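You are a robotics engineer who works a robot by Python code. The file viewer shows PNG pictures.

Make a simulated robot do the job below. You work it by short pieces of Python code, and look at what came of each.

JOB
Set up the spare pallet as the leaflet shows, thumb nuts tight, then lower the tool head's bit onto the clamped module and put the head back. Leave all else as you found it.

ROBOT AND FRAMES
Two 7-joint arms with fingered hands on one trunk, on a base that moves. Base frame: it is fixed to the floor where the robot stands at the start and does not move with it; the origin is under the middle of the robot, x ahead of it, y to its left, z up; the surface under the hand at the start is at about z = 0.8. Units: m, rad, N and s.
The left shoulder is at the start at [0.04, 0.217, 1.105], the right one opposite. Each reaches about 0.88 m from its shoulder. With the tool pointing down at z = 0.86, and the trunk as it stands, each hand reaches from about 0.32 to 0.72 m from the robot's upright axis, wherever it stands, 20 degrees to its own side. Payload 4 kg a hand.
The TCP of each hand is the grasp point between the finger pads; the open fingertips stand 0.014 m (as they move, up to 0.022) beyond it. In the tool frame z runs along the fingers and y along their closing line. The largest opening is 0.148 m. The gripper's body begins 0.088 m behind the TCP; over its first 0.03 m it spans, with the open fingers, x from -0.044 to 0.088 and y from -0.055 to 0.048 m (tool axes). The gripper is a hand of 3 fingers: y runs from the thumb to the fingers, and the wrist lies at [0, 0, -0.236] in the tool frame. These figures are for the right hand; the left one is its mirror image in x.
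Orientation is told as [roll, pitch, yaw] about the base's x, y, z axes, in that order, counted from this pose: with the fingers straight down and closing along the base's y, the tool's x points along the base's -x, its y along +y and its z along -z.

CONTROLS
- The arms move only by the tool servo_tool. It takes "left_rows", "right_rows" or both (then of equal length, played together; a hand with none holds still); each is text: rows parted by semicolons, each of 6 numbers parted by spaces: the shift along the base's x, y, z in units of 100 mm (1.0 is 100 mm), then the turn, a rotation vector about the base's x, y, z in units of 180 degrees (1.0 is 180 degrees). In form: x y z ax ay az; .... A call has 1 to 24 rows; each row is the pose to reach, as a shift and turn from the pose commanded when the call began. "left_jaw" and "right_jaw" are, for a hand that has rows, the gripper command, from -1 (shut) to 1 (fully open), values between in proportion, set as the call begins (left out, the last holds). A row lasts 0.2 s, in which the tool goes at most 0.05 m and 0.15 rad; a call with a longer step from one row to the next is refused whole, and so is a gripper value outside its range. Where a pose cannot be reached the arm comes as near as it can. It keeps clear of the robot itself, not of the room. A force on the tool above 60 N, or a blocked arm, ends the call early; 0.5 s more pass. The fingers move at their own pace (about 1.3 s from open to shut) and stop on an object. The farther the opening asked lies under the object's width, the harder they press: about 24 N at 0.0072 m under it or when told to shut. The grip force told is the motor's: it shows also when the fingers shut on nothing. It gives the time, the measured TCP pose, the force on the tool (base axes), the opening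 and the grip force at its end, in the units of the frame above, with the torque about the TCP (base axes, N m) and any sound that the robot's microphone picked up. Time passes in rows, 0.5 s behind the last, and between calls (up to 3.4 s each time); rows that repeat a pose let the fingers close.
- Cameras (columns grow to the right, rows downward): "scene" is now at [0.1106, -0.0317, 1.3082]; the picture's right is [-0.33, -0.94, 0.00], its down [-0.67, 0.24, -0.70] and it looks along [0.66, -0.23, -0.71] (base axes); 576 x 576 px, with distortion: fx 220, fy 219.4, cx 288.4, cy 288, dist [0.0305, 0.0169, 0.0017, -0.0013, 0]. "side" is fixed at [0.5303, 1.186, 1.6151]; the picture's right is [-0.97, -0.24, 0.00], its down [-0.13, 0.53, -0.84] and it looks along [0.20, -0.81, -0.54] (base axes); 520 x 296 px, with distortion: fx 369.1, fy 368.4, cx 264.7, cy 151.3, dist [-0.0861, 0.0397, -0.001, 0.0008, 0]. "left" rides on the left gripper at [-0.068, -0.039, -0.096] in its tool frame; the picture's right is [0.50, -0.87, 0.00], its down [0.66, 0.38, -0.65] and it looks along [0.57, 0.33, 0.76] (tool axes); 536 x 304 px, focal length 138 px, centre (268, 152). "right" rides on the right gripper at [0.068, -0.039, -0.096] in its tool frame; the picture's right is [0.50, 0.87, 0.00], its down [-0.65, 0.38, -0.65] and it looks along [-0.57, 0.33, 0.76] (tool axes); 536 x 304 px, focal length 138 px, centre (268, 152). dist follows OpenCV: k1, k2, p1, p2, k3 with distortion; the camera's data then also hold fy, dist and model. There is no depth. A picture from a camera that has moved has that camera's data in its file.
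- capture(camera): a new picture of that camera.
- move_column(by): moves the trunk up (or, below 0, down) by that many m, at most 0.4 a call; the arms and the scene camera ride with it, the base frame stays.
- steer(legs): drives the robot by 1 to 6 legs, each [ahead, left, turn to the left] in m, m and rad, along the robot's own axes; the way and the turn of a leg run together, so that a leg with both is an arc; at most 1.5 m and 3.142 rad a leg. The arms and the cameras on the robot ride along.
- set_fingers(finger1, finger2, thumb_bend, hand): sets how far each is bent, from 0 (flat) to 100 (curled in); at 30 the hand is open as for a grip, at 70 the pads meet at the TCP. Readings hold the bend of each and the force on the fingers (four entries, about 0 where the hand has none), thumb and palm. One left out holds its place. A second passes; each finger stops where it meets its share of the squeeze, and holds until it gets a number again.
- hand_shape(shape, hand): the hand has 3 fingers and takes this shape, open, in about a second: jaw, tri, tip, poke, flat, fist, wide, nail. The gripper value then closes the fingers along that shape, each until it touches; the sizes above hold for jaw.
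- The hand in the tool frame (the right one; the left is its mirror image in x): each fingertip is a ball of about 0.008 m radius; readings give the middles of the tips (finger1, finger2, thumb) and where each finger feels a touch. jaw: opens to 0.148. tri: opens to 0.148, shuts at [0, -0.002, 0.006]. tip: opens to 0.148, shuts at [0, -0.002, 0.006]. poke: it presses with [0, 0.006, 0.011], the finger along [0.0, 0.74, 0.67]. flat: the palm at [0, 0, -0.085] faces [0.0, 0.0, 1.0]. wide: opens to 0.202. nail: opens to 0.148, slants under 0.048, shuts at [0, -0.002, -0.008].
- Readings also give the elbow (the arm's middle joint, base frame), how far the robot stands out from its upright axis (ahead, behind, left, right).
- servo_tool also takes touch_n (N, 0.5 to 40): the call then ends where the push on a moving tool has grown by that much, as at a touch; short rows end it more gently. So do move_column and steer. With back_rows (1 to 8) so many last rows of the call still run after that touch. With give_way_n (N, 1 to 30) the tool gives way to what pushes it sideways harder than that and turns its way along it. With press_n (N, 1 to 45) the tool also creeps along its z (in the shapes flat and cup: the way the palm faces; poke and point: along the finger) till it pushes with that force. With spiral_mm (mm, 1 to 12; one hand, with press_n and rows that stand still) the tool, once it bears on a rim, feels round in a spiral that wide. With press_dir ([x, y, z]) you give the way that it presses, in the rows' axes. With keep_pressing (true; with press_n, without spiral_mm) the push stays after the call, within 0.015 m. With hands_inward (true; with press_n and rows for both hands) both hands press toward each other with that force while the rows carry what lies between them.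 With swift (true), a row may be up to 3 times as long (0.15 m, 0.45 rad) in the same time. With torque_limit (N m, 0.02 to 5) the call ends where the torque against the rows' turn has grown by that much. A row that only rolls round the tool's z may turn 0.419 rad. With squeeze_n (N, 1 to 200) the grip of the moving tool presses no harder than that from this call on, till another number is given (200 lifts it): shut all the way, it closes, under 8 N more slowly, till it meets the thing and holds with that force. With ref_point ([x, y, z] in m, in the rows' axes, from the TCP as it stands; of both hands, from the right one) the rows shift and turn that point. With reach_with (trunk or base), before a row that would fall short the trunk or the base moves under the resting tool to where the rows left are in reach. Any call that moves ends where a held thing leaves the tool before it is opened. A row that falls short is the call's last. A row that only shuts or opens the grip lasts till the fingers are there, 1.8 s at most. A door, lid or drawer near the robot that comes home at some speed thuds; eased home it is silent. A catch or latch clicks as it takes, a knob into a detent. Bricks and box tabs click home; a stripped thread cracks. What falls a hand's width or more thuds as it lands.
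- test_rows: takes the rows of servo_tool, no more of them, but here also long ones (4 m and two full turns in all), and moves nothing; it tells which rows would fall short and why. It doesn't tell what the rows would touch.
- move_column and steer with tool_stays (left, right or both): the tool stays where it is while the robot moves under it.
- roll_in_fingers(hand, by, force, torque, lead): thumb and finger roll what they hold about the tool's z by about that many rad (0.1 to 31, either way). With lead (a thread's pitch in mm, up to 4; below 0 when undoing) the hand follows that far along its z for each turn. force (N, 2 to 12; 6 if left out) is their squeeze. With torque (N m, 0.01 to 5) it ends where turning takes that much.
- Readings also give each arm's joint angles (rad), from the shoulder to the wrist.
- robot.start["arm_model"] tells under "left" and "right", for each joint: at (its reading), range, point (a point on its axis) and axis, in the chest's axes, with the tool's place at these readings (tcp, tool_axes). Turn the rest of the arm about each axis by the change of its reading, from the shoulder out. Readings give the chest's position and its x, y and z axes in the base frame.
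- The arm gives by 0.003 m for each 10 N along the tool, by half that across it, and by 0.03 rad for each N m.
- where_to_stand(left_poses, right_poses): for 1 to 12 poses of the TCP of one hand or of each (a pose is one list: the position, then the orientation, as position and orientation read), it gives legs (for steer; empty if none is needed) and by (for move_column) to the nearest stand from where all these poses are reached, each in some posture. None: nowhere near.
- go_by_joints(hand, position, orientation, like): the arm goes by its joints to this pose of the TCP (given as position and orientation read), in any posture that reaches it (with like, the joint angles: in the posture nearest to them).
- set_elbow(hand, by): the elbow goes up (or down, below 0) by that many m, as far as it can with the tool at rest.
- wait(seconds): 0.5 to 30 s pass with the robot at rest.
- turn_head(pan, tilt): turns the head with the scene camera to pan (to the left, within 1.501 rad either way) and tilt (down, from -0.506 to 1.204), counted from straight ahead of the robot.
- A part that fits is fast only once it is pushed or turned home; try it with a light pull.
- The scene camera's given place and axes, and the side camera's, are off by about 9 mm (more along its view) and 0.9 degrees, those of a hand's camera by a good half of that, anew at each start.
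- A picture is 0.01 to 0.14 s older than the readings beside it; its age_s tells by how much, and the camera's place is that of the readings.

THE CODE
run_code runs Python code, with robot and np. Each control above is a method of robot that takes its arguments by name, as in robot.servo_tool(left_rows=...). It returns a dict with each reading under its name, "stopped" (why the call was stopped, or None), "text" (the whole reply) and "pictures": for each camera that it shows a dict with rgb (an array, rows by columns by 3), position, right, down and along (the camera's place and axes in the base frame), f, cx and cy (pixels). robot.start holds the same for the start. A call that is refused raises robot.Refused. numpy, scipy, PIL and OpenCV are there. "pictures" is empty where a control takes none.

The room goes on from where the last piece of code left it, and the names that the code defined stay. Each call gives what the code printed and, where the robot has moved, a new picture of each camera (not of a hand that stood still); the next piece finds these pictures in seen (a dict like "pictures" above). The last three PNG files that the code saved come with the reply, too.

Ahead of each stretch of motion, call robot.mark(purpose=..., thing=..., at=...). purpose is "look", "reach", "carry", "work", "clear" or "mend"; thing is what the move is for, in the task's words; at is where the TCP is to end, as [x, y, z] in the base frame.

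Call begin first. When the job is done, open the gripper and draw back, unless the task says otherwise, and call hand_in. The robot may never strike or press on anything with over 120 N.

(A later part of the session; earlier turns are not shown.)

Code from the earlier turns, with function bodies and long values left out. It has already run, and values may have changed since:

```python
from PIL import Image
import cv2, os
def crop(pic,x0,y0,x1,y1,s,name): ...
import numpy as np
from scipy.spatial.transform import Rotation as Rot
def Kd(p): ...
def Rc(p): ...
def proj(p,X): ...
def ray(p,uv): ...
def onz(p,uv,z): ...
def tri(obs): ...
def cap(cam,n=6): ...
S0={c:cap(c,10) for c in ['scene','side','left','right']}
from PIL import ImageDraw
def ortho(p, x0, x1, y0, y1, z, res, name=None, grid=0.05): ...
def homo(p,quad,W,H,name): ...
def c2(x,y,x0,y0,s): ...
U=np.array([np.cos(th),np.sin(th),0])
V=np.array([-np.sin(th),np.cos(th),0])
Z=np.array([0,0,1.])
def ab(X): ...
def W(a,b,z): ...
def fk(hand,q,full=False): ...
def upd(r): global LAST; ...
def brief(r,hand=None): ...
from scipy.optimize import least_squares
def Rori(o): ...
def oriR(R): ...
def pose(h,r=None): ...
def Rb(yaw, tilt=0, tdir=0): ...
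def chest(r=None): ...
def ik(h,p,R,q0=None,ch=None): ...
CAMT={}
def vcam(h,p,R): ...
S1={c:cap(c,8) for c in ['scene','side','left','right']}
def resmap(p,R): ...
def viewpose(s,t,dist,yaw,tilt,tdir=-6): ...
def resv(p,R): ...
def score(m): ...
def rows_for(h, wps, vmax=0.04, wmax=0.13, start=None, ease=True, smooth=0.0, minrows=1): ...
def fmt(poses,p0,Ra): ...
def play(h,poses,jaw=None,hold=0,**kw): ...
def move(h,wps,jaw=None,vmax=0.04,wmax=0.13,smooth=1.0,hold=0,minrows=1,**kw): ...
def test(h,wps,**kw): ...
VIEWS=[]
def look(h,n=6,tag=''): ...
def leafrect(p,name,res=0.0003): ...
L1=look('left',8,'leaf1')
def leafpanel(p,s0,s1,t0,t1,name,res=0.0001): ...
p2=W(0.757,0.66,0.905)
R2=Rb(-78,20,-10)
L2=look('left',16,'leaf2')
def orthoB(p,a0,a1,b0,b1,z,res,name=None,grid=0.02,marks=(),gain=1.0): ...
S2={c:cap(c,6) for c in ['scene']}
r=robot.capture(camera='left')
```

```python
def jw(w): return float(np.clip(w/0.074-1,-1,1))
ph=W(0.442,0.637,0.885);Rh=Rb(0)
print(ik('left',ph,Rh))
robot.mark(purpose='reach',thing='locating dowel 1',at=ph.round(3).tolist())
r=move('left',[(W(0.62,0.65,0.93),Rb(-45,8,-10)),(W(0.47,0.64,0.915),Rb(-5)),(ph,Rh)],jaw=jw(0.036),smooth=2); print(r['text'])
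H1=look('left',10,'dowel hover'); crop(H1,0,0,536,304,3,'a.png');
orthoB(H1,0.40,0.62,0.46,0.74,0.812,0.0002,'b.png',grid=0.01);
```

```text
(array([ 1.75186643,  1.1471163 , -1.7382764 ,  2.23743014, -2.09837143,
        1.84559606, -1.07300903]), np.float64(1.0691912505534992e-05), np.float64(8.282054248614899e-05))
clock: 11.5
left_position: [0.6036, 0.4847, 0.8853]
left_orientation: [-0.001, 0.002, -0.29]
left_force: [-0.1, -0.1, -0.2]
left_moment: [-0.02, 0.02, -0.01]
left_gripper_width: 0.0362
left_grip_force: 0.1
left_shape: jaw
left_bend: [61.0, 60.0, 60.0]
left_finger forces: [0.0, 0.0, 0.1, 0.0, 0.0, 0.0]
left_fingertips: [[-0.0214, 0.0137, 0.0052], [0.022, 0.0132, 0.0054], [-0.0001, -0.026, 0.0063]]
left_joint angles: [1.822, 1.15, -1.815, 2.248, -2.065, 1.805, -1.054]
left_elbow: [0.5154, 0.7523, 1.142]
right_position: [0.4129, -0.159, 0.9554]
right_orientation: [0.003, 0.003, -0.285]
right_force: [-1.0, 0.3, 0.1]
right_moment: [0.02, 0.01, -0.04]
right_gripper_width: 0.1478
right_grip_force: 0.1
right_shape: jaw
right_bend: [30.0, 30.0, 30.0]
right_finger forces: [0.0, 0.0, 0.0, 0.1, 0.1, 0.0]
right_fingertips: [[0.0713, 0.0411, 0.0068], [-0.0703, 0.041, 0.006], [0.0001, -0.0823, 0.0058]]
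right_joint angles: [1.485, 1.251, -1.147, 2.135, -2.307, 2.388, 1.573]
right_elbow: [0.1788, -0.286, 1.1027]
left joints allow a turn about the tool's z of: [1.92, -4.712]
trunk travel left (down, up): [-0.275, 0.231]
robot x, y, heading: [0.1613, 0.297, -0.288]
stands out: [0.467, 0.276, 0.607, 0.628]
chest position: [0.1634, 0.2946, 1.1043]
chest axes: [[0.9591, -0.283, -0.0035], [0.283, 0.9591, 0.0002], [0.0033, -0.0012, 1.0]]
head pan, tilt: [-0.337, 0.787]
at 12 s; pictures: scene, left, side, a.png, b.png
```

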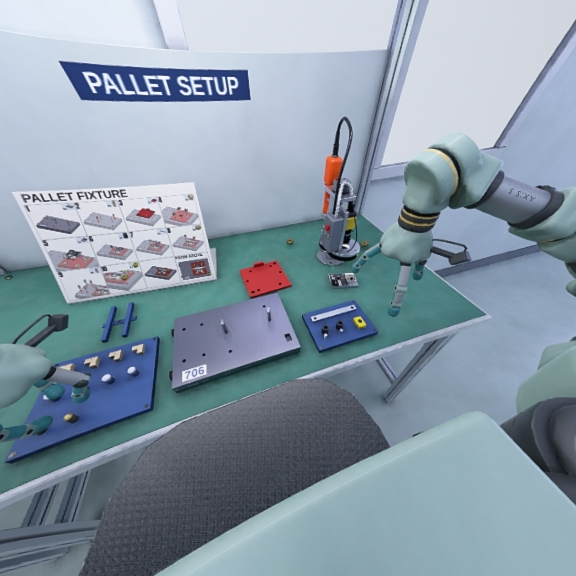

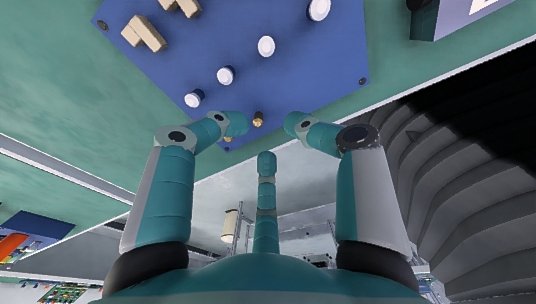

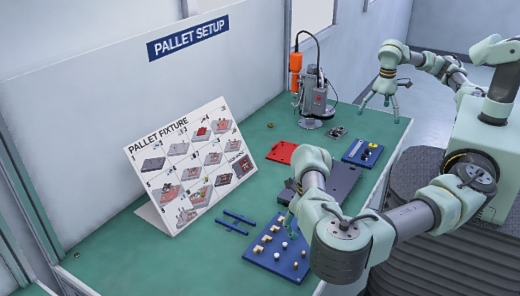

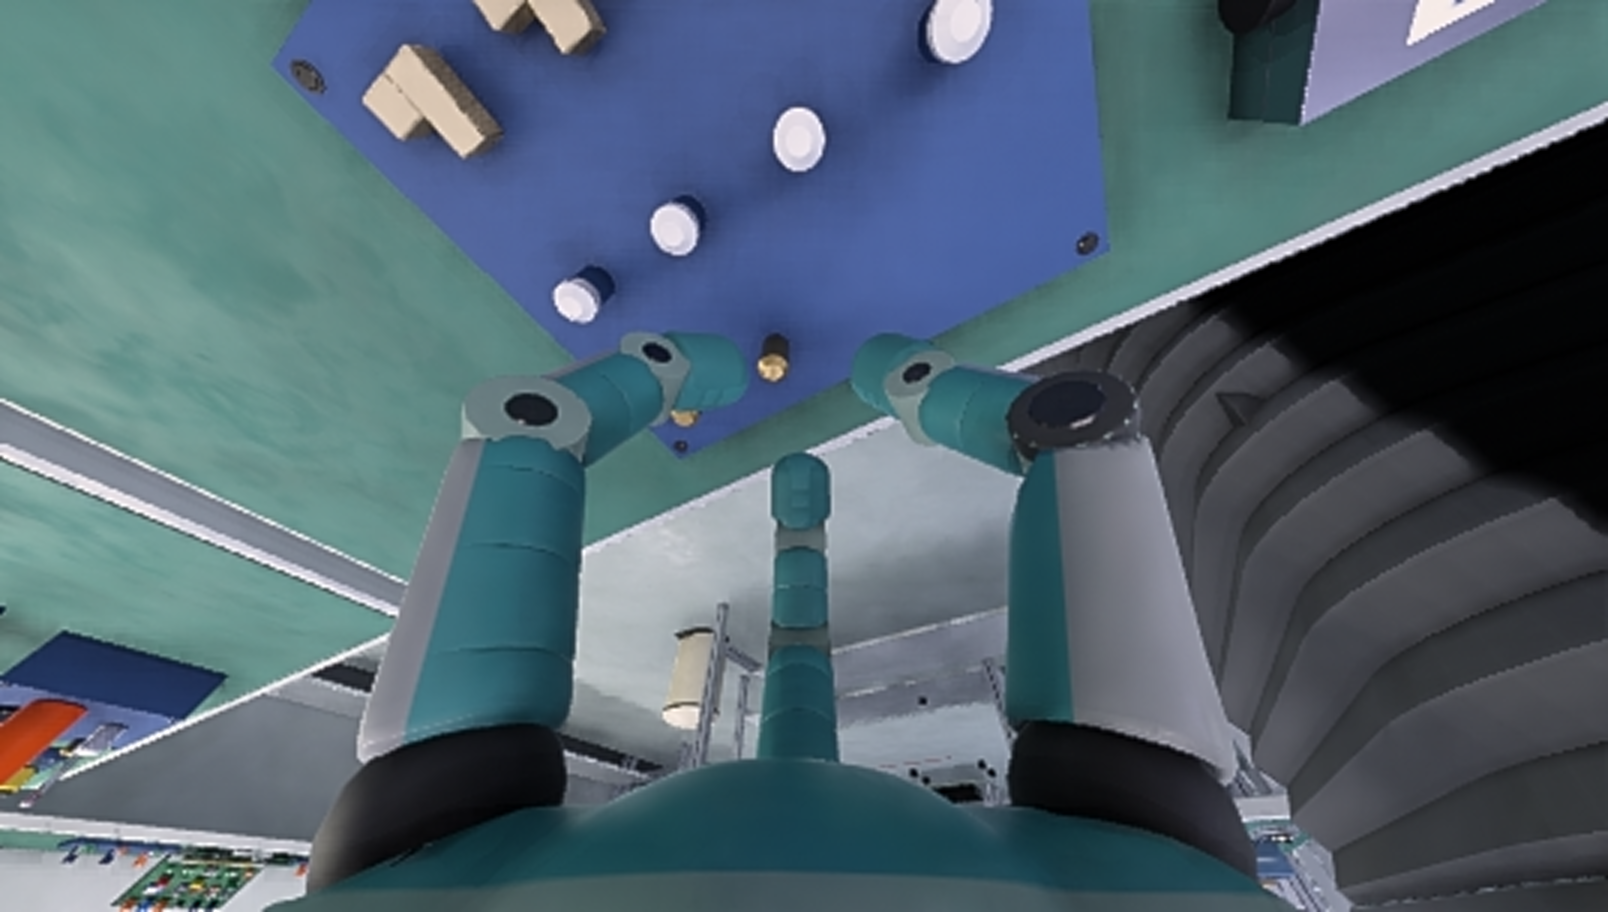

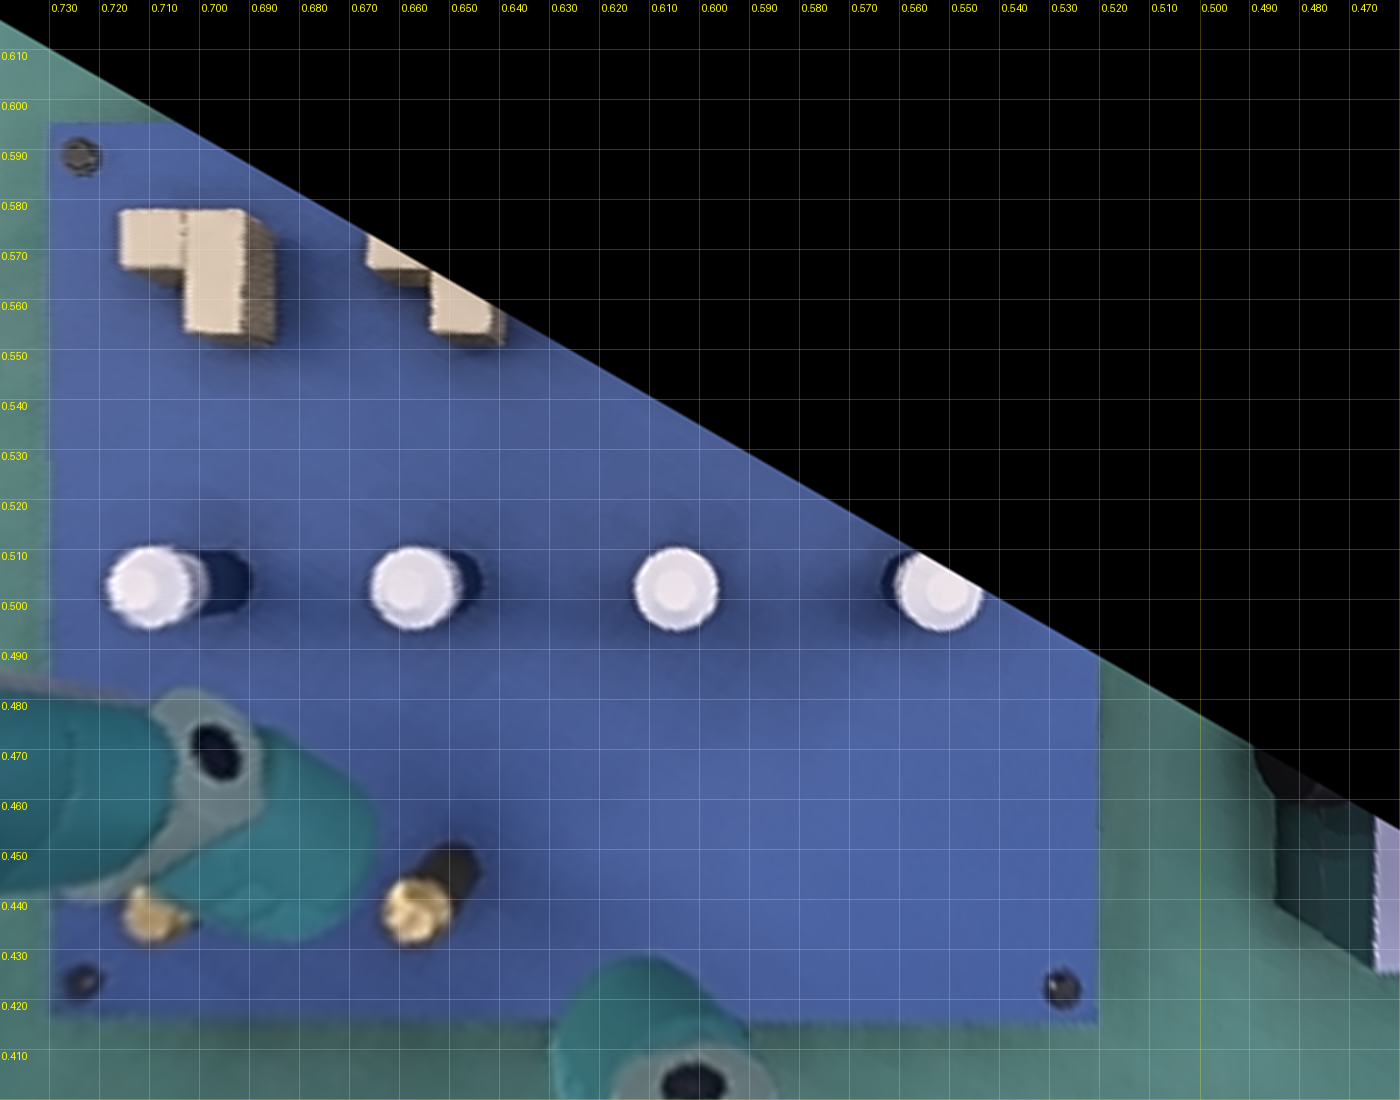

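```python
OBS=[]   # (view, name, uv, sigma)
def o2uv(p,xy,a1,b1,z,res): return proj(p,W(a1-xy[1]*res,b1-xy[0]*res,z))[0]
def refine_dark(p,uv,z,rad=0.0065):
    X=onz(p,uv,z)[0]; a,b=X@U,X@V; res=0.0002
    for it in range(3):
        g=np.arange(-rad,rad+1e-9,res); AA,BB=np.meshgrid(g,g,indexing='ij')
        q=proj(p,(a+AA).reshape(-1,1)*U+(b+BB).reshape(-1,1)*V+z*Z).astype(np.float32)
        im=cv2.remap(p['rgb'].astype(np.float32).mean(2),q[:,0].reshape(AA.shape),q[:,1].reshape(AA.shape),cv2.INTER_LINEAR)
        rr=np.hypot(AA,BB); bg=np.median(im[(rr>rad*.85)&(rr<=rad)]); mn=im[rr<rad*.6].min()
        w=np.clip((bg-im)/(bg-mn+1e-6)-0.25,0,0.5)*(rr<rad*.9)
        if w.sum()<=0: break
        a+=(w*AA).sum()/w.sum(); b+=(w*BB).sum()/w.sum()
    return proj(p,W(a,b,z))[0]
DARK=('H','D1','D2','RB','RS','RD','RF')
def addobs(p,d,a1,b1,z,res,sig=0.35):
    for n,xy in d.items():
        uv=o2uv(p,xy,a1,b1,z,res)
        if n.startswith(DARK) and n!='Hs':
            u2=refine_dark(p,uv,z)
            if np.linalg.norm(u2-uv)<1.5: uv=u2
            else: print('no refine',n)
        OBS.append((p,n,uv,sig))
S0['scene']['hand']='scene'; S2['scene']['hand']='scene'; S0['side']['hand']='side'
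S0['scene']['tag']='start'; S2['scene']['tag']='A'; S0['side']['tag']='start'
g=(0.80,0.76,0.83,0.0005)
addobs(H1,dict(ltBL=(80,156),ltFL=(84,982),ltFR=(1062,988),k4BL=(119,209),k4FR=(243,333),p4=(135,585),p3=(405,587),p2=(676,590),p1=(947,591)),0.62,0.74,0.812,0.0002)
addobs(S1['left'],dict(HBL=(620,434),HBR=(707,434),HFL=(619,614),HFR=(706,615),D1=(824,639),D2=(1047,424),ltBL=(124,414),ltBR=(488,416),ltFR=(491,724),rtBL=(1231,532),rtFL=(1230,732),sp1=(1322,689),sp2=(1410,689),barL=(1281,583),palBL=(572,346)),*g)
addobs(S0['left'],dict(HBL=(621,440),HBR=(707,440),D1=(825,644),ltBR=(505,433),ltFL=(148,739),rtBL=(1242,546),rtFL=(1242,743),rtFR=(1534,743),sp1=(1308,685),sp2=(1393,685),barL=(1283,590),barR=(1507,591),tag=(1498,693),palBL=(575,353),palFR=(1147,733),k4BL=(134,459)),*g)
addobs(S2['scene'],dict(HBL=(631,449),HBR=(717,449),HFL=(631,629),HFR=(717,629),D1=(835,652),D2=(1056,436),ltBL=(125,460),ltBR=(496,460),ltFL=(123,776),ltFR=(496,776),rtBL=(1247,575),rtBR=(1551,575),rtFL=(1249,778),rtFR=(1551,778),barL=(1293,608),barR=(1522,608),sp1=(1322,680),sp2=(1407,680),tag=(1513,703),RBL=(1048,113),RBR=(1189,104),RD2=(1222,84),RSL=(1010,200),RSR=(1231,184),RD1=(1021,305),RFL=(1058,299),RFR=(1197,291)),*g)
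addobs(S0['scene'],dict(HBL=(638,454),HFL=(638,633),HFR=(724,633),D1=(840,656),D2=(1059,439),ltBL=(151,467),ltBR=(520,467),ltFR=(520,783),rtBL=(1268,582),rtBR=(1569,580),rtFL=(1267,785),rtFR=(1569,784),barL=(1302,612),barR=(1528,612),sp1=(1313,683),sp2=(1397,682),tag=(1511,705),RBR=(1211,113),RD2=(1245,93),RSL=(1037,209),RSR=(1255,192),RD1=(1046,316),RFL=(1082,307),RFR=(1221,297)),*g)
addobs(S1['right'],dict(rtBL=(1286,588),rtBR=(1575,592),rtFL=(1285,784),rtFR=(1572,787),barL=(1312,624),barR=(1533,627),sp1=(1305,702),sp2=(1390,702),tag=(1512,722),D2=(1061,451),RBL=(1104,142),RSL=(1068,224),RD1=(1078,332),RFL=(1114,323),RFR=(1248,316)),*g)
addobs(L1,dict(ltBR=(600,556),palBL=(717,473),Hs=(391,301),k1BL=(471,613),k1FR=(533,674),k4BL=(107,610),k4FR=(169,671)),0.80,0.76,0.815,0.0004)
OBS.append((L2,'ltBL',c2(570,776,380,0,6),0.35)); OBS.append((L2,'Hs',np.array([361.,45]),0.8))
for n,xy in dict(HBL=(473,469),HBR=(516,417),HFL=(654,535),HFR=(693,480),D1=(766,417),D2=(652,232),RBL=(346,167),RBR=(404,106),RD2=(402,88),RSL=(401,207),RSR=(488,106),RD1=(499,232),RFL=(507,214),RFR=(557,146),ltFL=(515,1046),ltBL=(140,870),ltBR=(384,580),barL=(886,178),barR=(953,78)).items():
    OBS.append((S0['side'],n,c2(*xy,225,130,7),0.4))
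OBS.append((S0['right'],'tag',c2(1232,205,170,140,7),0.4)); OBS.append((S0['right'],'rtFR',c2(1273,90,170,140,7),0.4)); OBS.append((S0['right'],'rtBR',c2(990,235,170,140,7),0.4)); OBS.append((S0['right'],'barR',c2(1078,247,170,140,7),0.4)); OBS.append((S0['right'],'barL',c2(1213,380,170,140,7),0.5))
ZG={'H':'pal','D':'pal','pa':'pal','lt':'tray','rt':'tray','R':'red','k':'blk','p':'pin','sp':'sp','bar':'bar'}
def zgroup(n):
    if n=='Hs': return None
    for k in ['pa','lt','rt','sp','bar','H','D','R','k','p']:
        if n.startswith(k): return ZG[k]
CAL={c:np.zeros(6) for c in ['left','right','scene','side']}; LM={}; VC={}
def corr(p,x=None,dv=None):
    x=CAL[p['hand']] if x is None else x
    if dv is None: dv=VC.get(id(p))
    if dv is not None: x=x+dv
    A=Rc(p); A2=Rot.from_rotvec(x[3:]).as_matrix().T@A
    q=dict(p); q['position']=p['position']+A.T@x[:3]; q['right'],q['down'],q['along']=A2; return q
def BA(vs=(0.0003,0.001),verbose=True,extra=None):
    names=sorted({o[1] for o in OBS}); views=[]; 
    for o in OBS:
        if not any(o[0] is v for v in views): views.append(o[0])
    cams=list(CAL); groups=sorted({zgroup(n) for n in names if zgroup(n)})
    X0=[]
    for n in names:
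        ob=[(corr(o[0]),o[2]) for o in OBS if o[1]==n]
        X0.append(LM[n] if n in LM else (tri(ob)[0] if len(ob)>1 else onz(ob[0][0],ob[0][1],0.83)[0]))
    X0=np.array(X0); zg0=[np.mean([X0[i,2] for i,n in enumerate(names) if zgroup(n)==g_]) for g_ in groups]
    x0=np.r_[np.concatenate([CAL[c] for c in cams]),np.zeros(6*len(views)),X0.ravel(),zg0]
    nv=24+6*len(views); by=[([names.index(o[1]) for o in OBS if o[0] is v],np.array([o[2] for o in OBS if o[0] is v]),np.array([o[3] for o in OBS if o[0] is v])) for v in views]
    gi=[(i,groups.index(zgroup(n))) for i,n in enumerate(names) if zgroup(n)]
    def f(x,ret=False):
        X=x[nv:nv+3*len(names)].reshape(-1,3); zg=x[nv+3*len(names):]; out=[]; rr=[]
        for k,v in enumerate(views):
            ci=cams.index(v['hand']); dv=x[24+6*k:30+6*k]
            e=proj(corr(v,x[6*ci:6*ci+6],dv),X[by[k][0]])-by[k][1]; rr.append(e); out.append((e/by[k][2][:,None]).ravel())
            s=(0.002,0.003) if (v.get('tag')=='start' and v['hand']!='side') else vs
            out.append(np.r_[dv[:3]/s[0],dv[3:]/s[1]])
        for ci,c in enumerate(cams):
            s=(0.004,0.007) if c in('left','right') else (0.008,0.012); out.append(np.r_[x[6*ci:6*ci+3]/s[0],x[6*ci+3:6*ci+6]/s[1]])
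        out.append([(X[i,2]-zg[j])/0.0002 for i,j in gi])
        if extra: out.append(extra({c:x[6*i:6*i+6] for i,c in enumerate(cams)},dict(zip(names,X)),dict(zip(groups,zg))))
        return rr if ret else np.concatenate(out)
    s=least_squares(f,x0,loss='soft_l1',x_scale=0.001,max_nfev=30); x=s.x
    cov=np.linalg.pinv(s.jac.T@s.jac); sd_=np.sqrt(np.diag(cov))
    for ci,c in enumerate(cams):
        CAL[c]=x[6*ci:6*ci+6]
        if verbose: print(c,np.round(CAL[c]*1000,1),'+-',np.round(sd_[6*ci:6*ci+6]*1000,1))
    for k,v in enumerate(views): VC[id(v)]=x[24+6*k:30+6*k]
    for i,n in enumerate(names): LM[n]=x[nv+3*i:nv+3*i+3]
    if verbose:
        for k,(v,e) in enumerate(zip(views,f(x,True))): print(v['hand'],v.get('tag'),len(e),'rms %.2f max %.2f'%(np.sqrt((e**2).mean()),np.abs(e).max()),np.round(VC[id(v)]*1000,1))
    print(dict(zip(groups,np.round(x[nv+3*len(names):],4))))
def showLM(pre=''):
    print('; '.join('%s %s'%(n,ab(LM[n]).tolist()) for n in LM if n.startswith(pre)))
BA(); showLM()
```

```text
left [ 6.   1.   1.7 -9.5 -3.2  2.2] +- [1.4 2.6 2.1 4.2 2.8 3. ]
right [-2.9  4.3 -0.5 -4.1  4.8 -6.3] +- [2.7 2.8 2.6 4.1 5.2 5. ]
scene [ 1.3  0.8 -6.3 -0.9 -2.   6.2] +- [2.7 3.1 3.2 3.8 3.6 2.8]
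side [-4.4  1.5  7.2 -4.2 -2.1  7.2] +- [5.6 5.8 7.1 4.4 4.4 5.3]
left dowel hover 9 rms 0.32 max 0.94 [ 0.8  0.  -1.3  0.1  0.4  0.4]
left stand A 15 rms 0.19 max 0.78 [ 0.5  1.2  0.  -2.9  0.7  0.3]
left start 16 rms 0.15 max 0.46 [-0.5  3.7 -2.2 -0.2 -0.5  1. ]
scene A 27 rms 0.21 max 0.59 [-0.   0.  -0.  -0.1  0.   0.3]
scene start 24 rms 0.16 max 0.40 [ 0.2 -0.1 -0.1  0.2 -1.7 -0.1]
right stand A 15 rms 0.15 max 0.39 [ 0.   0.  -0.  -0.1  0.7 -0.7]
left leaf1 7 rms 0.26 max 0.71 [-4.7 -0.1  0.2 -0.3 -1.   0. ]
left leaf2 2 rms 1.04 max 2.00 [-0.2 -0.4  0.1  0.3 -0.5 -0.8]
side start 19 rms 0.42 max 1.21 [ 0.   0.   0.1 -0.3 -0.1  0.7]
right start 5 rms 0.19 max 0.34 [-0.3  0.   0.4  0.2 -0.4  0. ]
{'bar': np.float64(0.8246), 'blk': np.float64(0.8287), 'pal': np.float64(0.8312), 'pin': np.float64(0.8296), 'red': np.float64(0.8164), 'sp': np.float64(0.838), 'tray': np.float64(0.8168)}
D1 [0.4712, 0.3457, 0.8312]; D2 [0.5794, 0.2344, 0.8306]; HBL [0.5746, 0.4479, 0.8312]; HBR [0.5743, 0.4045, 0.8312]; HFL [0.4838, 0.4484, 0.8312]; HFR [0.4834, 0.4051, 0.8312]; Hs [0.6803, 0.6222, 0.8016]; RBL [0.7606, 0.2347, 0.8164]; RBR [0.763, 0.1623, 0.8164]; RD1 [0.659, 0.2483, 0.8163]; RD2 [0.7733, 0.1445, 0.8164]; RFL [0.6632, 0.2296, 0.8163]; RFR [0.6675, 0.1566, 0.8163]; RSL [0.7153, 0.2535, 0.8163]; RSR [0.7214, 0.1395, 0.8164]; barL [0.4963, 0.1125, 0.8246]; barR [0.4954, -0.0032, 0.8246]; k1BL [0.5662, 0.5632, 0.8287]; k1FR [0.544, 0.5403, 0.8287]; k4BL [0.5666, 0.6999, 0.8287]; k4FR [0.544, 0.6775, 0.8287]; ltBL [0.5817, 0.7162, 0.8168]; ltBR [0.5806, 0.5223, 0.817]; ltFL [0.4186, 0.7179, 0.8167]; ltFR [0.4179, 0.5242, 0.8167]; p1 [0.4971, 0.5509, 0.8296]; p2 [0.4974, 0.5996, 0.8296]; p3 [0.4981, 0.6483, 0.8296]; p4 [0.4987, 0.697, 0.8296]; palBL [0.6186, 0.4718, 0.8311];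 palFR [0.4253, 0.1831, 0.8312]; rtBL [0.519, 0.132, 0.8168]; rtBR [0.5184, -0.0235, 0.8168]; rtFL [0.4137, 0.1322, 0.8168]; rtFR [0.4132, -0.0229, 0.8168]; sp1 [0.4512, 0.1042, 0.8379]; sp2 [0.4513, 0.062, 0.838]; tag [0.4443, 0.0051, 0.83]
at 12 s; pictures: none, as the robot has not moved
```

```python
def overlay(p,names=None,s=3,name='a.png',box=None,pts=None,useVC=True):
    x0,y0,x1,y1=box or (0,0,p['rgb'].shape[1],p['rgb'].shape[0])
    I=Image.fromarray(cv2.resize(p['rgb'][y0:y1,x0:x1],None,fx=s,fy=s,interpolation=cv2.INTER_CUBIC)); d=ImageDraw.Draw(I)
    q=corr(p) if useVC else corr(p,None,np.zeros(6))
    items={n:LM[n] for n in (names if names is not None else LM)}; items.update(pts or {})
    for n,X in items.items():
        if (X-q['position'])@q['along']<0.01: continue
        u=(proj(q,X)[0]-[x0,y0]+.5)*s-.5
        d.line([(u[0]-4,u[1]),(u[0]+4,u[1])],fill=(0,255,0)); d.line([(u[0],u[1]-4),(u[0],u[1]+4)],fill=(0,255,0)); d.text((u[0]+5,u[1]+3),n,fill=(255,255,0))
    for o in OBS:
        if o[0] is p:
            u=(o[2]-[x0,y0]+.5)*s-.5; d.ellipse([u[0]-2,u[1]-2,u[0]+2,u[1]+2],outline=(255,0,0))
    I.save(name)
overlay(L1,s=5,name='a.png',box=(280,0,536,220),useVC=False)
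overlay(L2,s=5,name='b.png',box=(280,0,536,220),useVC=False)
overlay(H1,s=3,name='c.png',useVC=False)
for v in [S1['left'],L1,L2,H1]: print(ab(v['position']),ab(v['tcp'][0]))
```

```text
[0.645  0.3656 1.1031] [0.5753 0.4042 1.0073]
[0.6806 0.4225 0.9876] [0.7323 0.4897 0.8979]
[0.702  0.5922 0.9917] [0.757  0.6608 0.9052]
[0.5104 0.5981 0.9803] [0.4411 0.6362 0.8853]
at 12 s; pictures: a.png, b.png, c.png
```

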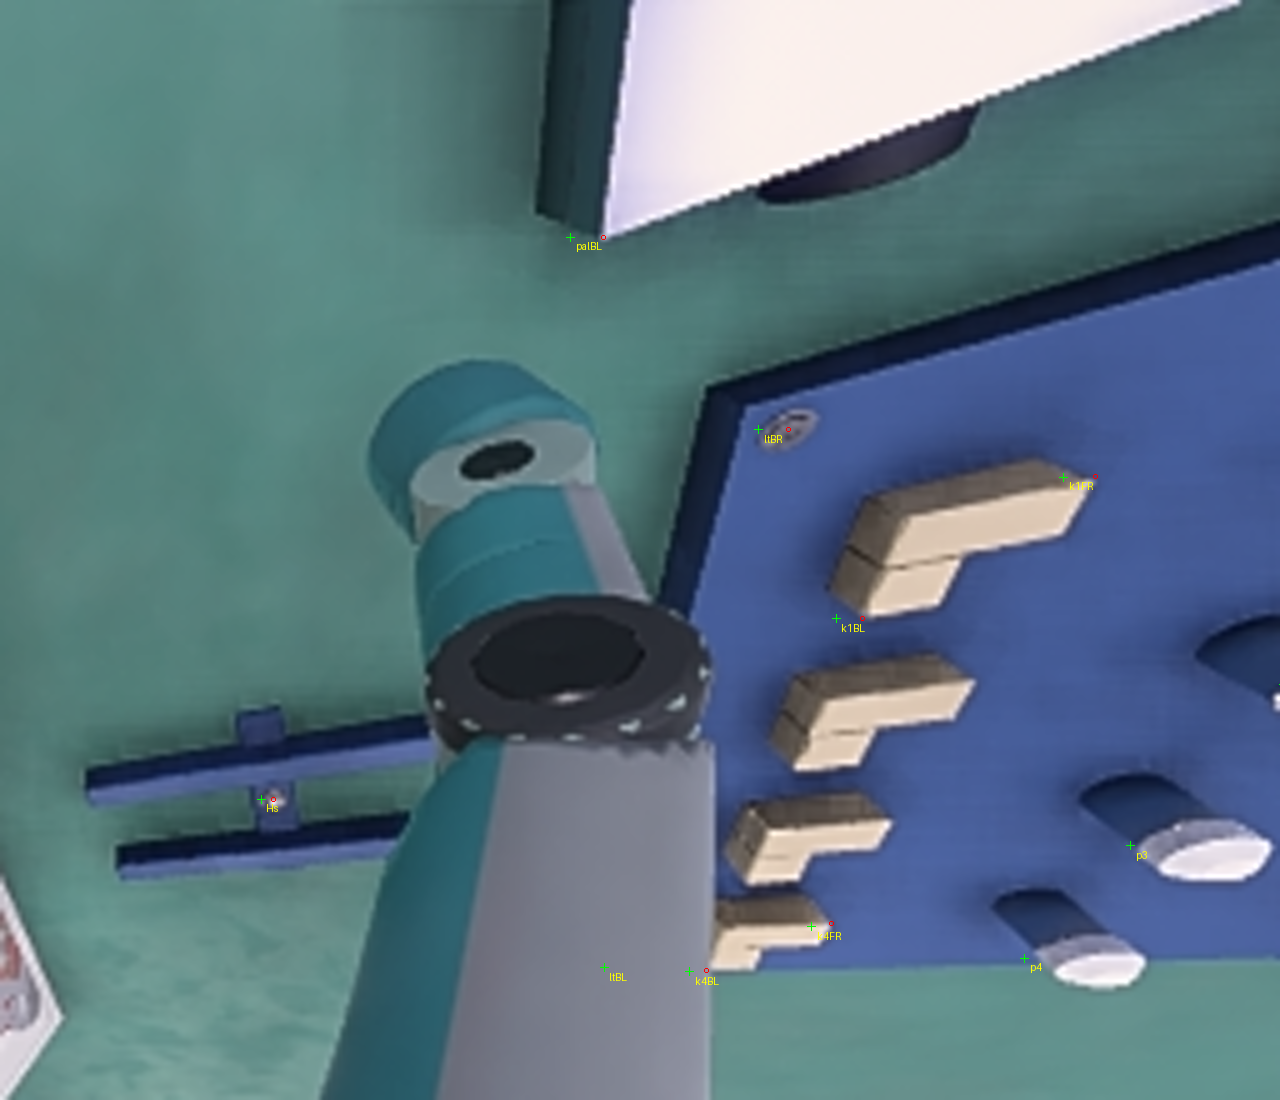

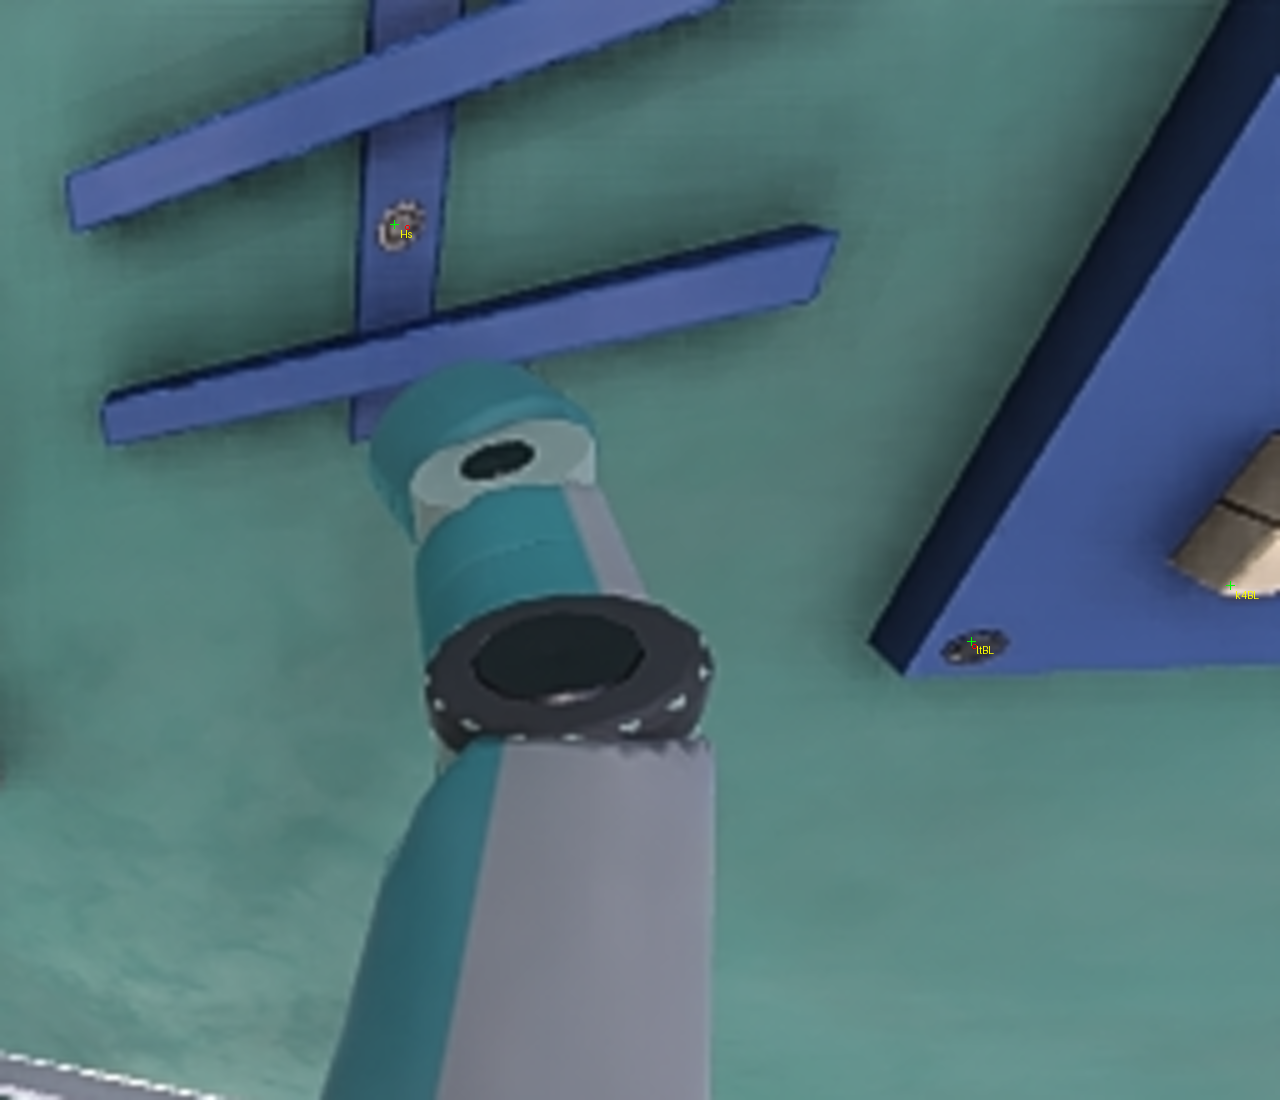

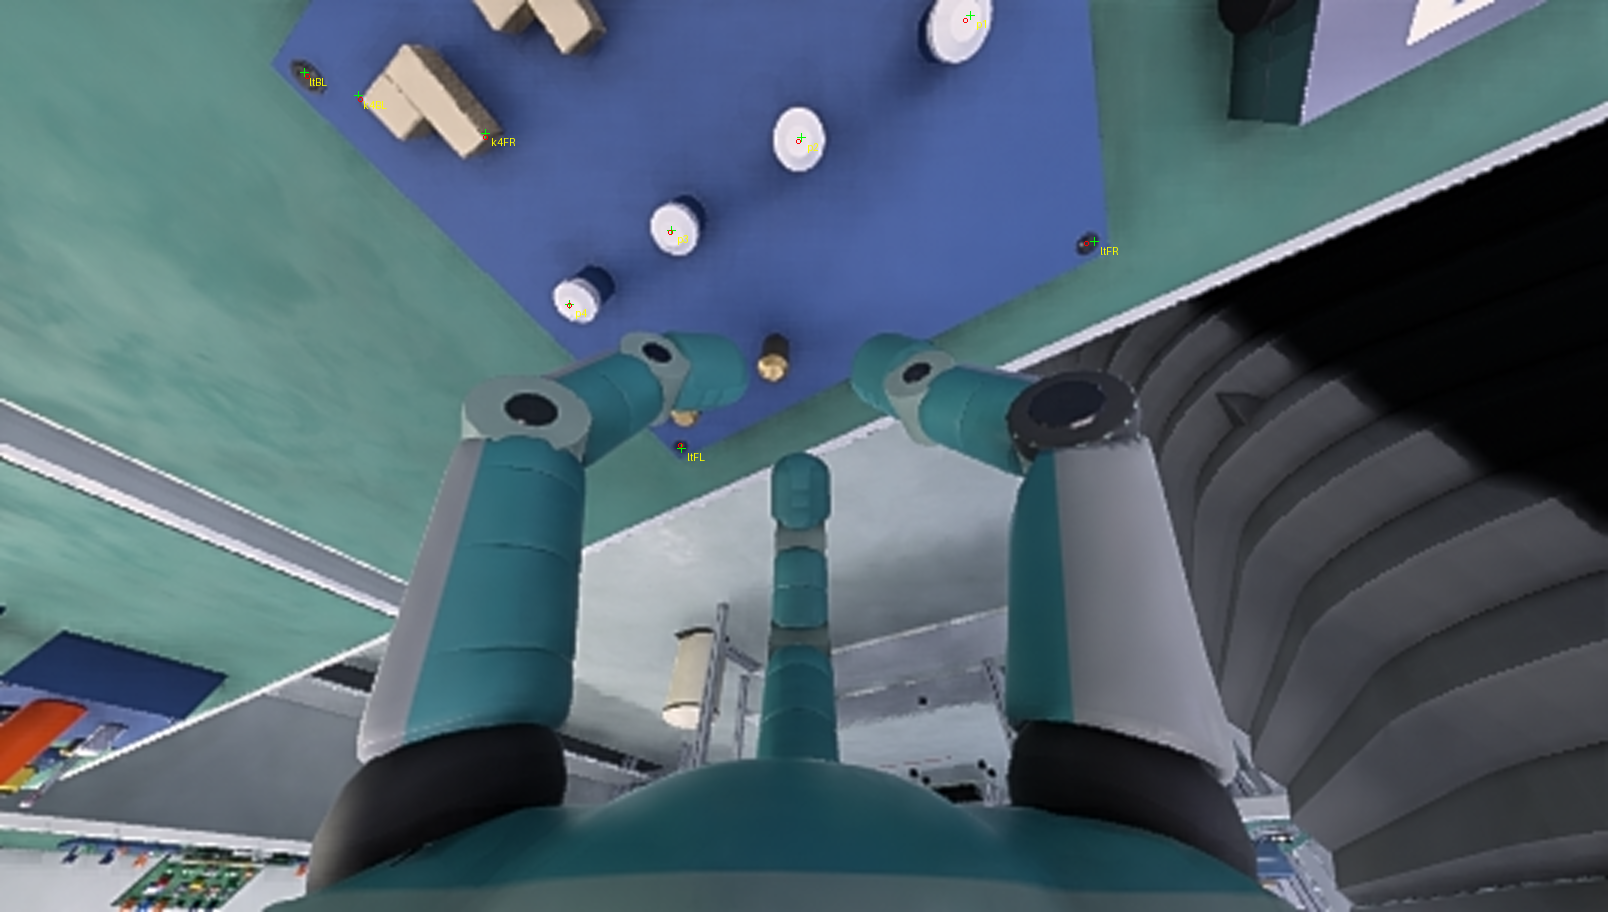

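```python
for n,xy in dict(p3=(1210,860),p4=(1102,972),Q1=(88,806),Q2=(120,878),ltc=(745,407),k2FR=(976,683),k3FR=(892,822),k2BL=(794,771),k3BL=(746,885)).items(): OBS.append((L1,n,c2(*xy,280,0,5),0.4))
for n,xy in dict(k4BL=(1228,596),Q1=(74,233),Q2=(107,445),Q3=(837,232),Q4=(815,300),ltd=(905,676)).items(): OBS.append((L2,n,c2(*xy,280,0,5),0.4))
OBS=[o for o in OBS if not(o[0] is L2 and o[1]=='Hs')]; OBS.append((L2,'Hs',c2(402,225,280,0,5),0.35))
OBS.append((H1,'ltd',c2(272,65,0,0,3),0.4)); OBS.append((H1,'k3FR',c2(587,28,0,0,3),0.6))
addobs(S1['left'],dict(p1=(401,597),p2=(308,597),p3=(216,597),p4=(125,597),Q2=(260,115),Q1=(341,115),Q4=(258,333)),*g,sig=0.5)
OBS=[o for o in OBS if not(o[0] is S1['left'] and o[1]=='Q4')]
addobs(S0['left'],dict(p1=(396,597),p2=(305,597),p3=(212,597),p4=(118,597),ltc=(520,421)),*g,sig=0.5)
addobs(S2['scene'],dict(p1=(416,593),p2=(325,593),p3=(233,593),p4=(143,593)),*g,sig=0.5)
INTR={c:np.zeros(2) for c in CAL}
def corr(p,x=None,dv=None,it=None):
    x=CAL[p['hand']] if x is None else x
    if dv is None: dv=VC.get(id(p))
    if dv is not None: x=x+dv
    it=INTR[p['hand']] if it is None else it
    A=Rc(p); A2=Rot.from_rotvec(x[3:]).as_matrix().T@A
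    q=dict(p); q['position']=p['position']+A.T@x[:3]; q['right'],q['down'],q['along']=A2
    q['f']=p['f']*(1+it[0]); q['fy']=p.get('fy',p['f'])*(1+it[0]); q['dist']=np.array(p.get('dist',np.zeros(5)),float)+[it[1],0,0,0,0]
    if p['hand'] in('left','right'): q['cx']=p['cx']-.5; q['cy']=p['cy']-.5
    return q
def BA(vs=(0.0005,0.0015),si=(1e-5,1e-5),verbose=True,extra=None,use=None):
    OB=[o for o in OBS if use is None or use(o[0])]
    names=sorted({o[1] for o in OB}); views=[]; 
    for o in OB:
        if not any(o[0] is v for v in views): views.append(o[0])
    cams=list(CAL); groups=sorted({zgroup(n) for n in names if zgroup(n)})
    X0=[]
    for n in names:
        ob=[(corr(o[0]),o[2]) for o in OB if o[1]==n]
        X0.append(LM[n] if n in LM else (tri(ob)[0] if len(ob)>1 else onz(ob[0][0],ob[0][1],0.83)[0]))
    X0=np.array(X0); zg0=[np.mean([X0[i,2] for i,n in enumerate(names) if zgroup(n)==g_]) for g_ in groups]
    x=np.r_[np.concatenate([np.r_[CAL[c],0,0] for c in cams]),np.zeros(6*len(views)),X0.ravel(),zg0]
    nv=32+6*len(views); by=[([names.index(o[1]) for o in OB if o[0] is v],np.array([o[2] for o in OB if o[0] is v]),np.array([o[3] for o in OB if o[0] is v])) for v in views]
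    gi=[(i,groups.index(zgroup(n))) for i,n in enumerate(names) if zgroup(n)]
    def fv(x,k):
        v=views[k]; X=x[nv:nv+3*len(names)].reshape(-1,3); ci=cams.index(v['hand'])
        return proj(corr(v,x[8*ci:8*ci+6],x[32+6*k:38+6*k],x[8*ci+6:8*ci+8]),X[by[k][0]])-by[k][1]
    def fp(x):
        X=x[nv:nv+3*len(names)].reshape(-1,3); zg=x[nv+3*len(names):]; out=[]
        for k,v in enumerate(views):
            dv=x[32+6*k:38+6*k]; s=v.get('vs') or ((0.002,0.003) if (v.get('tag')=='start' and v['hand']!='side') else vs)
            out.append(np.r_[dv[:3]/s[0],dv[3:]/s[1]])
        for ci,c in enumerate(cams):
            s=(0.004,0.007) if c in('left','right') else (0.008,0.012); out.append(np.r_[x[8*ci:8*ci+3]/s[0],x[8*ci+3:8*ci+6]/s[1],x[8*ci+6]/si[0],x[8*ci+7]/si[1]])
        out.append([(X[i,2]-zg[j])/0.0002 for i,j in gi]); out.append((X-X0).ravel()/0.05)
        if extra: out.append(extra({c:x[8*i:8*i+6] for i,c in enumerate(cams)},dict(zip(names,X)),dict(zip(groups,zg))))
        return np.concatenate(out)
    N=len(x); eps=1e-6
    for itn in range(7):
        H=np.zeros((N,N)); gv=np.zeros(N); cost=0
        for k,v in enumerate(views):
            ci=cams.index(v['hand']); e=fv(x,k); sg=by[k][2][:,None]; w=1/sg/np.sqrt(np.maximum(1,np.linalg.norm(e/sg,axis=1)[:,None]/2))
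            J=np.zeros((e.size,N))
            for j in range(8):
                y=x.copy(); y[8*ci+j]+=eps; J[:,8*ci+j]=((fv(y,k)-e)/eps*w).ravel()
                if j<6: J[:,32+6*k+j]=J[:,8*ci+j]
            for j in range(3):
                y=x.copy(); y[nv+j:nv+3*len(names):3]+=eps; dd=(fv(y,k)-e)/eps*w
                for m,i in enumerate(by[k][0]): J[2*m:2*m+2,nv+3*i+j]=dd[m]
            H+=J.T@J; gv+=J.T@(e*w).ravel(); cost+=((e*w)**2).sum()
        e=fp(x)
        if itn==0 or extra:
            Jp=np.zeros((len(e),N))
            for j in range(N): y=x.copy(); y[j]+=eps; Jp[:,j]=(fp(y)-e)/eps
        H+=Jp.T@Jp; gv+=Jp.T@e; cost+=e@e; dx=-np.linalg.solve(H,gv); x=x+dx
        if np.abs(dx).max()<2e-6: break
    sd_=np.sqrt(np.diag(np.linalg.inv(H))); print('cost',round(cost,1),'n',2*len(OB)-3*len(names))
    for ci,c in enumerate(cams):
        if not any(v['hand']==c for v in views): continue
        CAL[c]=x[8*ci:8*ci+6]; INTR[c]=x[8*ci+6:8*ci+8]
        if verbose: print(c,np.round(x[8*ci:8*ci+8]*1000,1),'+-',np.round(sd_[8*ci:8*ci+8]*1000,1))
    for k,v in enumerate(views): VC[id(v)]=x[32+6*k:38+6*k]
    for i,n in enumerate(names): LM[n]=x[nv+3*i:nv+3*i+3]
    if verbose:
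        for k,v in enumerate(views):
            e=fv(x,k); d_=VC[id(v)]; print(v['hand'],v.get('tag'),len(e),'rms %.2f max %.2f %s'%(np.sqrt((e**2).mean()),np.abs(e).max(),names[by[k][0][np.abs(e).max(1).argmax()]]),'dpos abz',ab(Rc(v).T@d_[:3])*1000,'rot',ab(Rc(v).T@d_[3:])*1000)
    print({a:round(float(b),4) for a,b in zip(groups,x[nv+3*len(names):])})
np.set_printoptions(suppress=True,linewidth=200)
BA(); BA(si=(0.03,0.03)); BA(vs=(0.002,0.005))
```

```text
cost 70.1 n 198
left [ 2.3  5.1  4.2 -7.1 -8.   3.   0.  -0. ] +- [0.6 1.9 1.5 2.1 1.9 1.9 0.  0. ]
right [ 0.8  2.1 -0.9  3.8  1.7 -1.9  0.   0. ] +- [1.8 2.  2.1 3.5 4.2 3.8 0.  0. ]
scene [ -1.    4.5 -11.5  -2.6  -3.2   8.1  -0.    0. ] +- [1.9 2.3 2.3 3.1 2.8 2.1 0.  0. ]
side [-1.2  4.1 -0.9 -7.5 -7.   8.5 -0.  -0. ] +- [4.2 4.6 4.2 3.7 3.5 4.  0.  0. ]
left dowel hover 11 rms 0.22 max 0.67 p4 dpos abz [ 0.1 -0.   0.2] rot [ 0.6 -0.3  0.3]
left stand A 21 rms 0.17 max 0.45 p4 dpos abz [-0.1 -0.1 -0.2] rot [ 0.1  0.3 -0.5]
left start 21 rms 0.15 max 0.41 ltBR dpos abz [0.  0.4 1.6] rot [-1.1  0.4 -0.8]
scene A 31 rms 0.16 max 0.75 p4 dpos abz [-0.1  0.   0. ] rot [ 0.1  0.1 -0.1]
scene start 24 rms 0.12 max 0.41 rtFR dpos abz [ 0.3 -0.1 -0.2] rot [ 0.2 -0.3  0.1]
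right stand A 15 rms 0.08 max 0.22 RD1 dpos abz [-0.  0.  0.] rot [0.  0.1 0.2]
left leaf1 16 rms 0.19 max 0.46 p4 dpos abz [ 0.5 -0.1 -0.2] rot [-0.2 -0.5 -0.1]
left leaf2 8 rms 0.09 max 0.24 ltd dpos abz [-0.3  0.1  0. ] rot [0.1 0.6 0.1]
side start 19 rms 0.14 max 0.32 barR dpos abz [-0.  0. -0.] rot [ 0.2 -0.1  0. ]
right start 5 rms 0.16 max 0.26 barL dpos abz [ 0.2 -0.1 -0.1] rot [-0.4 -0.1 -0.5]
{'bar': 0.8209, 'blk': 0.8254, 'pal': 0.8273, 'pin': 0.8359, 'red': 0.8092, 'sp': 0.8345, 'tray': 0.8133}
cost 67.2 n 198
left [ 2.4  5.1  4.6 -6.8 -8.1  3.   0.4 -0.6] +- [0.7 2.1 1.7 2.5 2.  1.9 3.9 0.8]
right [ 0.3  1.7 -1.8  3.7  2.5 -1.9  2.8 -1.1] +- [ 1.9  2.2  3.1  4.5  4.6  3.9 12.  15.1]
scene [-1.2  4.1 -8.6 -3.6 -2.5  7.9 -5.7 -1. ] +- [2.6 2.6 4.1 3.6 3.8 2.2 6.8 4.7]
side [-1.2  3.7  0.1 -8.1 -7.1  8.2 -1.5  2.1] +- [ 4.5  4.8  7.3  3.8  3.8  4.1  7.8 25.8]
left dowel hover 11 rms 0.21 max 0.66 p4 dpos abz [ 0.1 -0.   0.2] rot [ 0.6 -0.4  0.4]
left stand A 21 rms 0.16 max 0.43 p4 dpos abz [-0.1 -0.1 -0.2] rot [ 0.1  0.4 -0.7]
left start 21 rms 0.15 max 0.42 p3 dpos abz [0.1 0.5 1.8] rot [-1.8  0.7 -0.4]
scene A 31 rms 0.17 max 0.80 p4 dpos abz [-0.  0.  0.] rot [0.1 0.1 0.1]
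scene start 24 rms 0.12 max 0.38 rtFR dpos abz [ 0.3 -0.1 -0.2] rot [ 0.1 -0.2 -0.5]
right stand A 15 rms 0.08 max 0.21 RD1 dpos abz [-0.  0.  0.] rot [0.1 0.1 0.3]
left leaf1 16 rms 0.18 max 0.46 p4 dpos abz [ 0.4 -0.1 -0.1] rot [-0.3 -0.5 -0. ]
left leaf2 8 rms 0.09 max 0.23 ltd dpos abz [-0.3  0.1 -0. ] rot [0.1 0.5 0.1]
side start 19 rms 0.14 max 0.31 D2 dpos abz [ 0.  0. -0.] rot [ 0.2 -0.1  0. ]
right start 5 rms 0.16 max 0.26 barL dpos abz [ 0.2 -0.2 -0.2] rot [-0.5 -0.1 -0.5]
{'bar': 0.8205, 'blk': 0.8251, 'pal': 0.827, 'pin': 0.8357, 'red': 0.8087, 'sp': 0.8342, 'tray': 0.813}
cost 62.3 n 198
left [ 2.5  3.7  4.3 -6.8 -6.2  2.4  0.  -0. ] +- [1.3 2.2 2.  3.  3.  3.  0.  0. ]
right [-0.   1.9  0.6  3.3  1.  -2.2  0.   0. ] +- [2.5 2.6 2.7 4.3 4.7 4.7 0.  0. ]
scene [ 0.1  4.5 -8.4 -2.2 -4.6  7.  -0.   0. ] +- [2.8 2.9 3.3 3.9 3.9 3.4 0.  0. ]
side [ 0.4  3.5  1.6 -7.1 -7.1  6.6  0.   0. ] +- [5.  4.9 5.4 5.5 5.6 5.8 0.  0. ]
left dowel hover 11 rms 0.21 max 0.66 p4 dpos abz [-0.6 -1.   0.2] rot [ 2.9 -0.4  0.6]
left stand A 21 rms 0.16 max 0.44 p4 dpos abz [-0.2 -0.3 -0.9] rot [ 1.5  1.8 -0.9]
left start 21 rms 0.15 max 0.41 ltBR dpos abz [-0.2  0.3  1.2] rot [-0.2  0.5 -1.1]
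scene A 31 rms 0.16 max 0.76 p4 dpos abz [-0.6  0.2  0.4] rot [ 0.4  0.5 -0.2]
scene start 24 rms 0.12 max 0.40 rtFR dpos abz [ 0.1 -0.  -0.2] rot [ 0.4 -0.1 -0. ]
right stand A 15 rms 0.08 max 0.22 RD1 dpos abz [0.3 0.2 0.3] rot [-0.3  1.1  1.9]
left leaf1 16 rms 0.18 max 0.46 p4 dpos abz [ 1.6  0.2 -0.4] rot [-0.6  1.4  0.3]
left leaf2 8 rms 0.08 max 0.22 ltd dpos abz [-0.5  0.4 -0.2] rot [-0.1 -0.4 -0.1]
side start 19 rms 0.14 max 0.32 D2 dpos abz [-0.   0.  -0.2] rot [ 1.9 -0.8  0.4]
right start 5 rms 0.15 max 0.22 barR dpos abz [ 0.1  0.1 -0.1] rot [-0.3 -0.  -0.3]
{'bar': 0.82, 'blk': 0.8245, 'pal': 0.8263, 'pin': 0.8352, 'red': 0.8083, 'sp': 0.8336, 'tray': 0.8125}
at 12 s; pictures: none, as the robot has not moved
```

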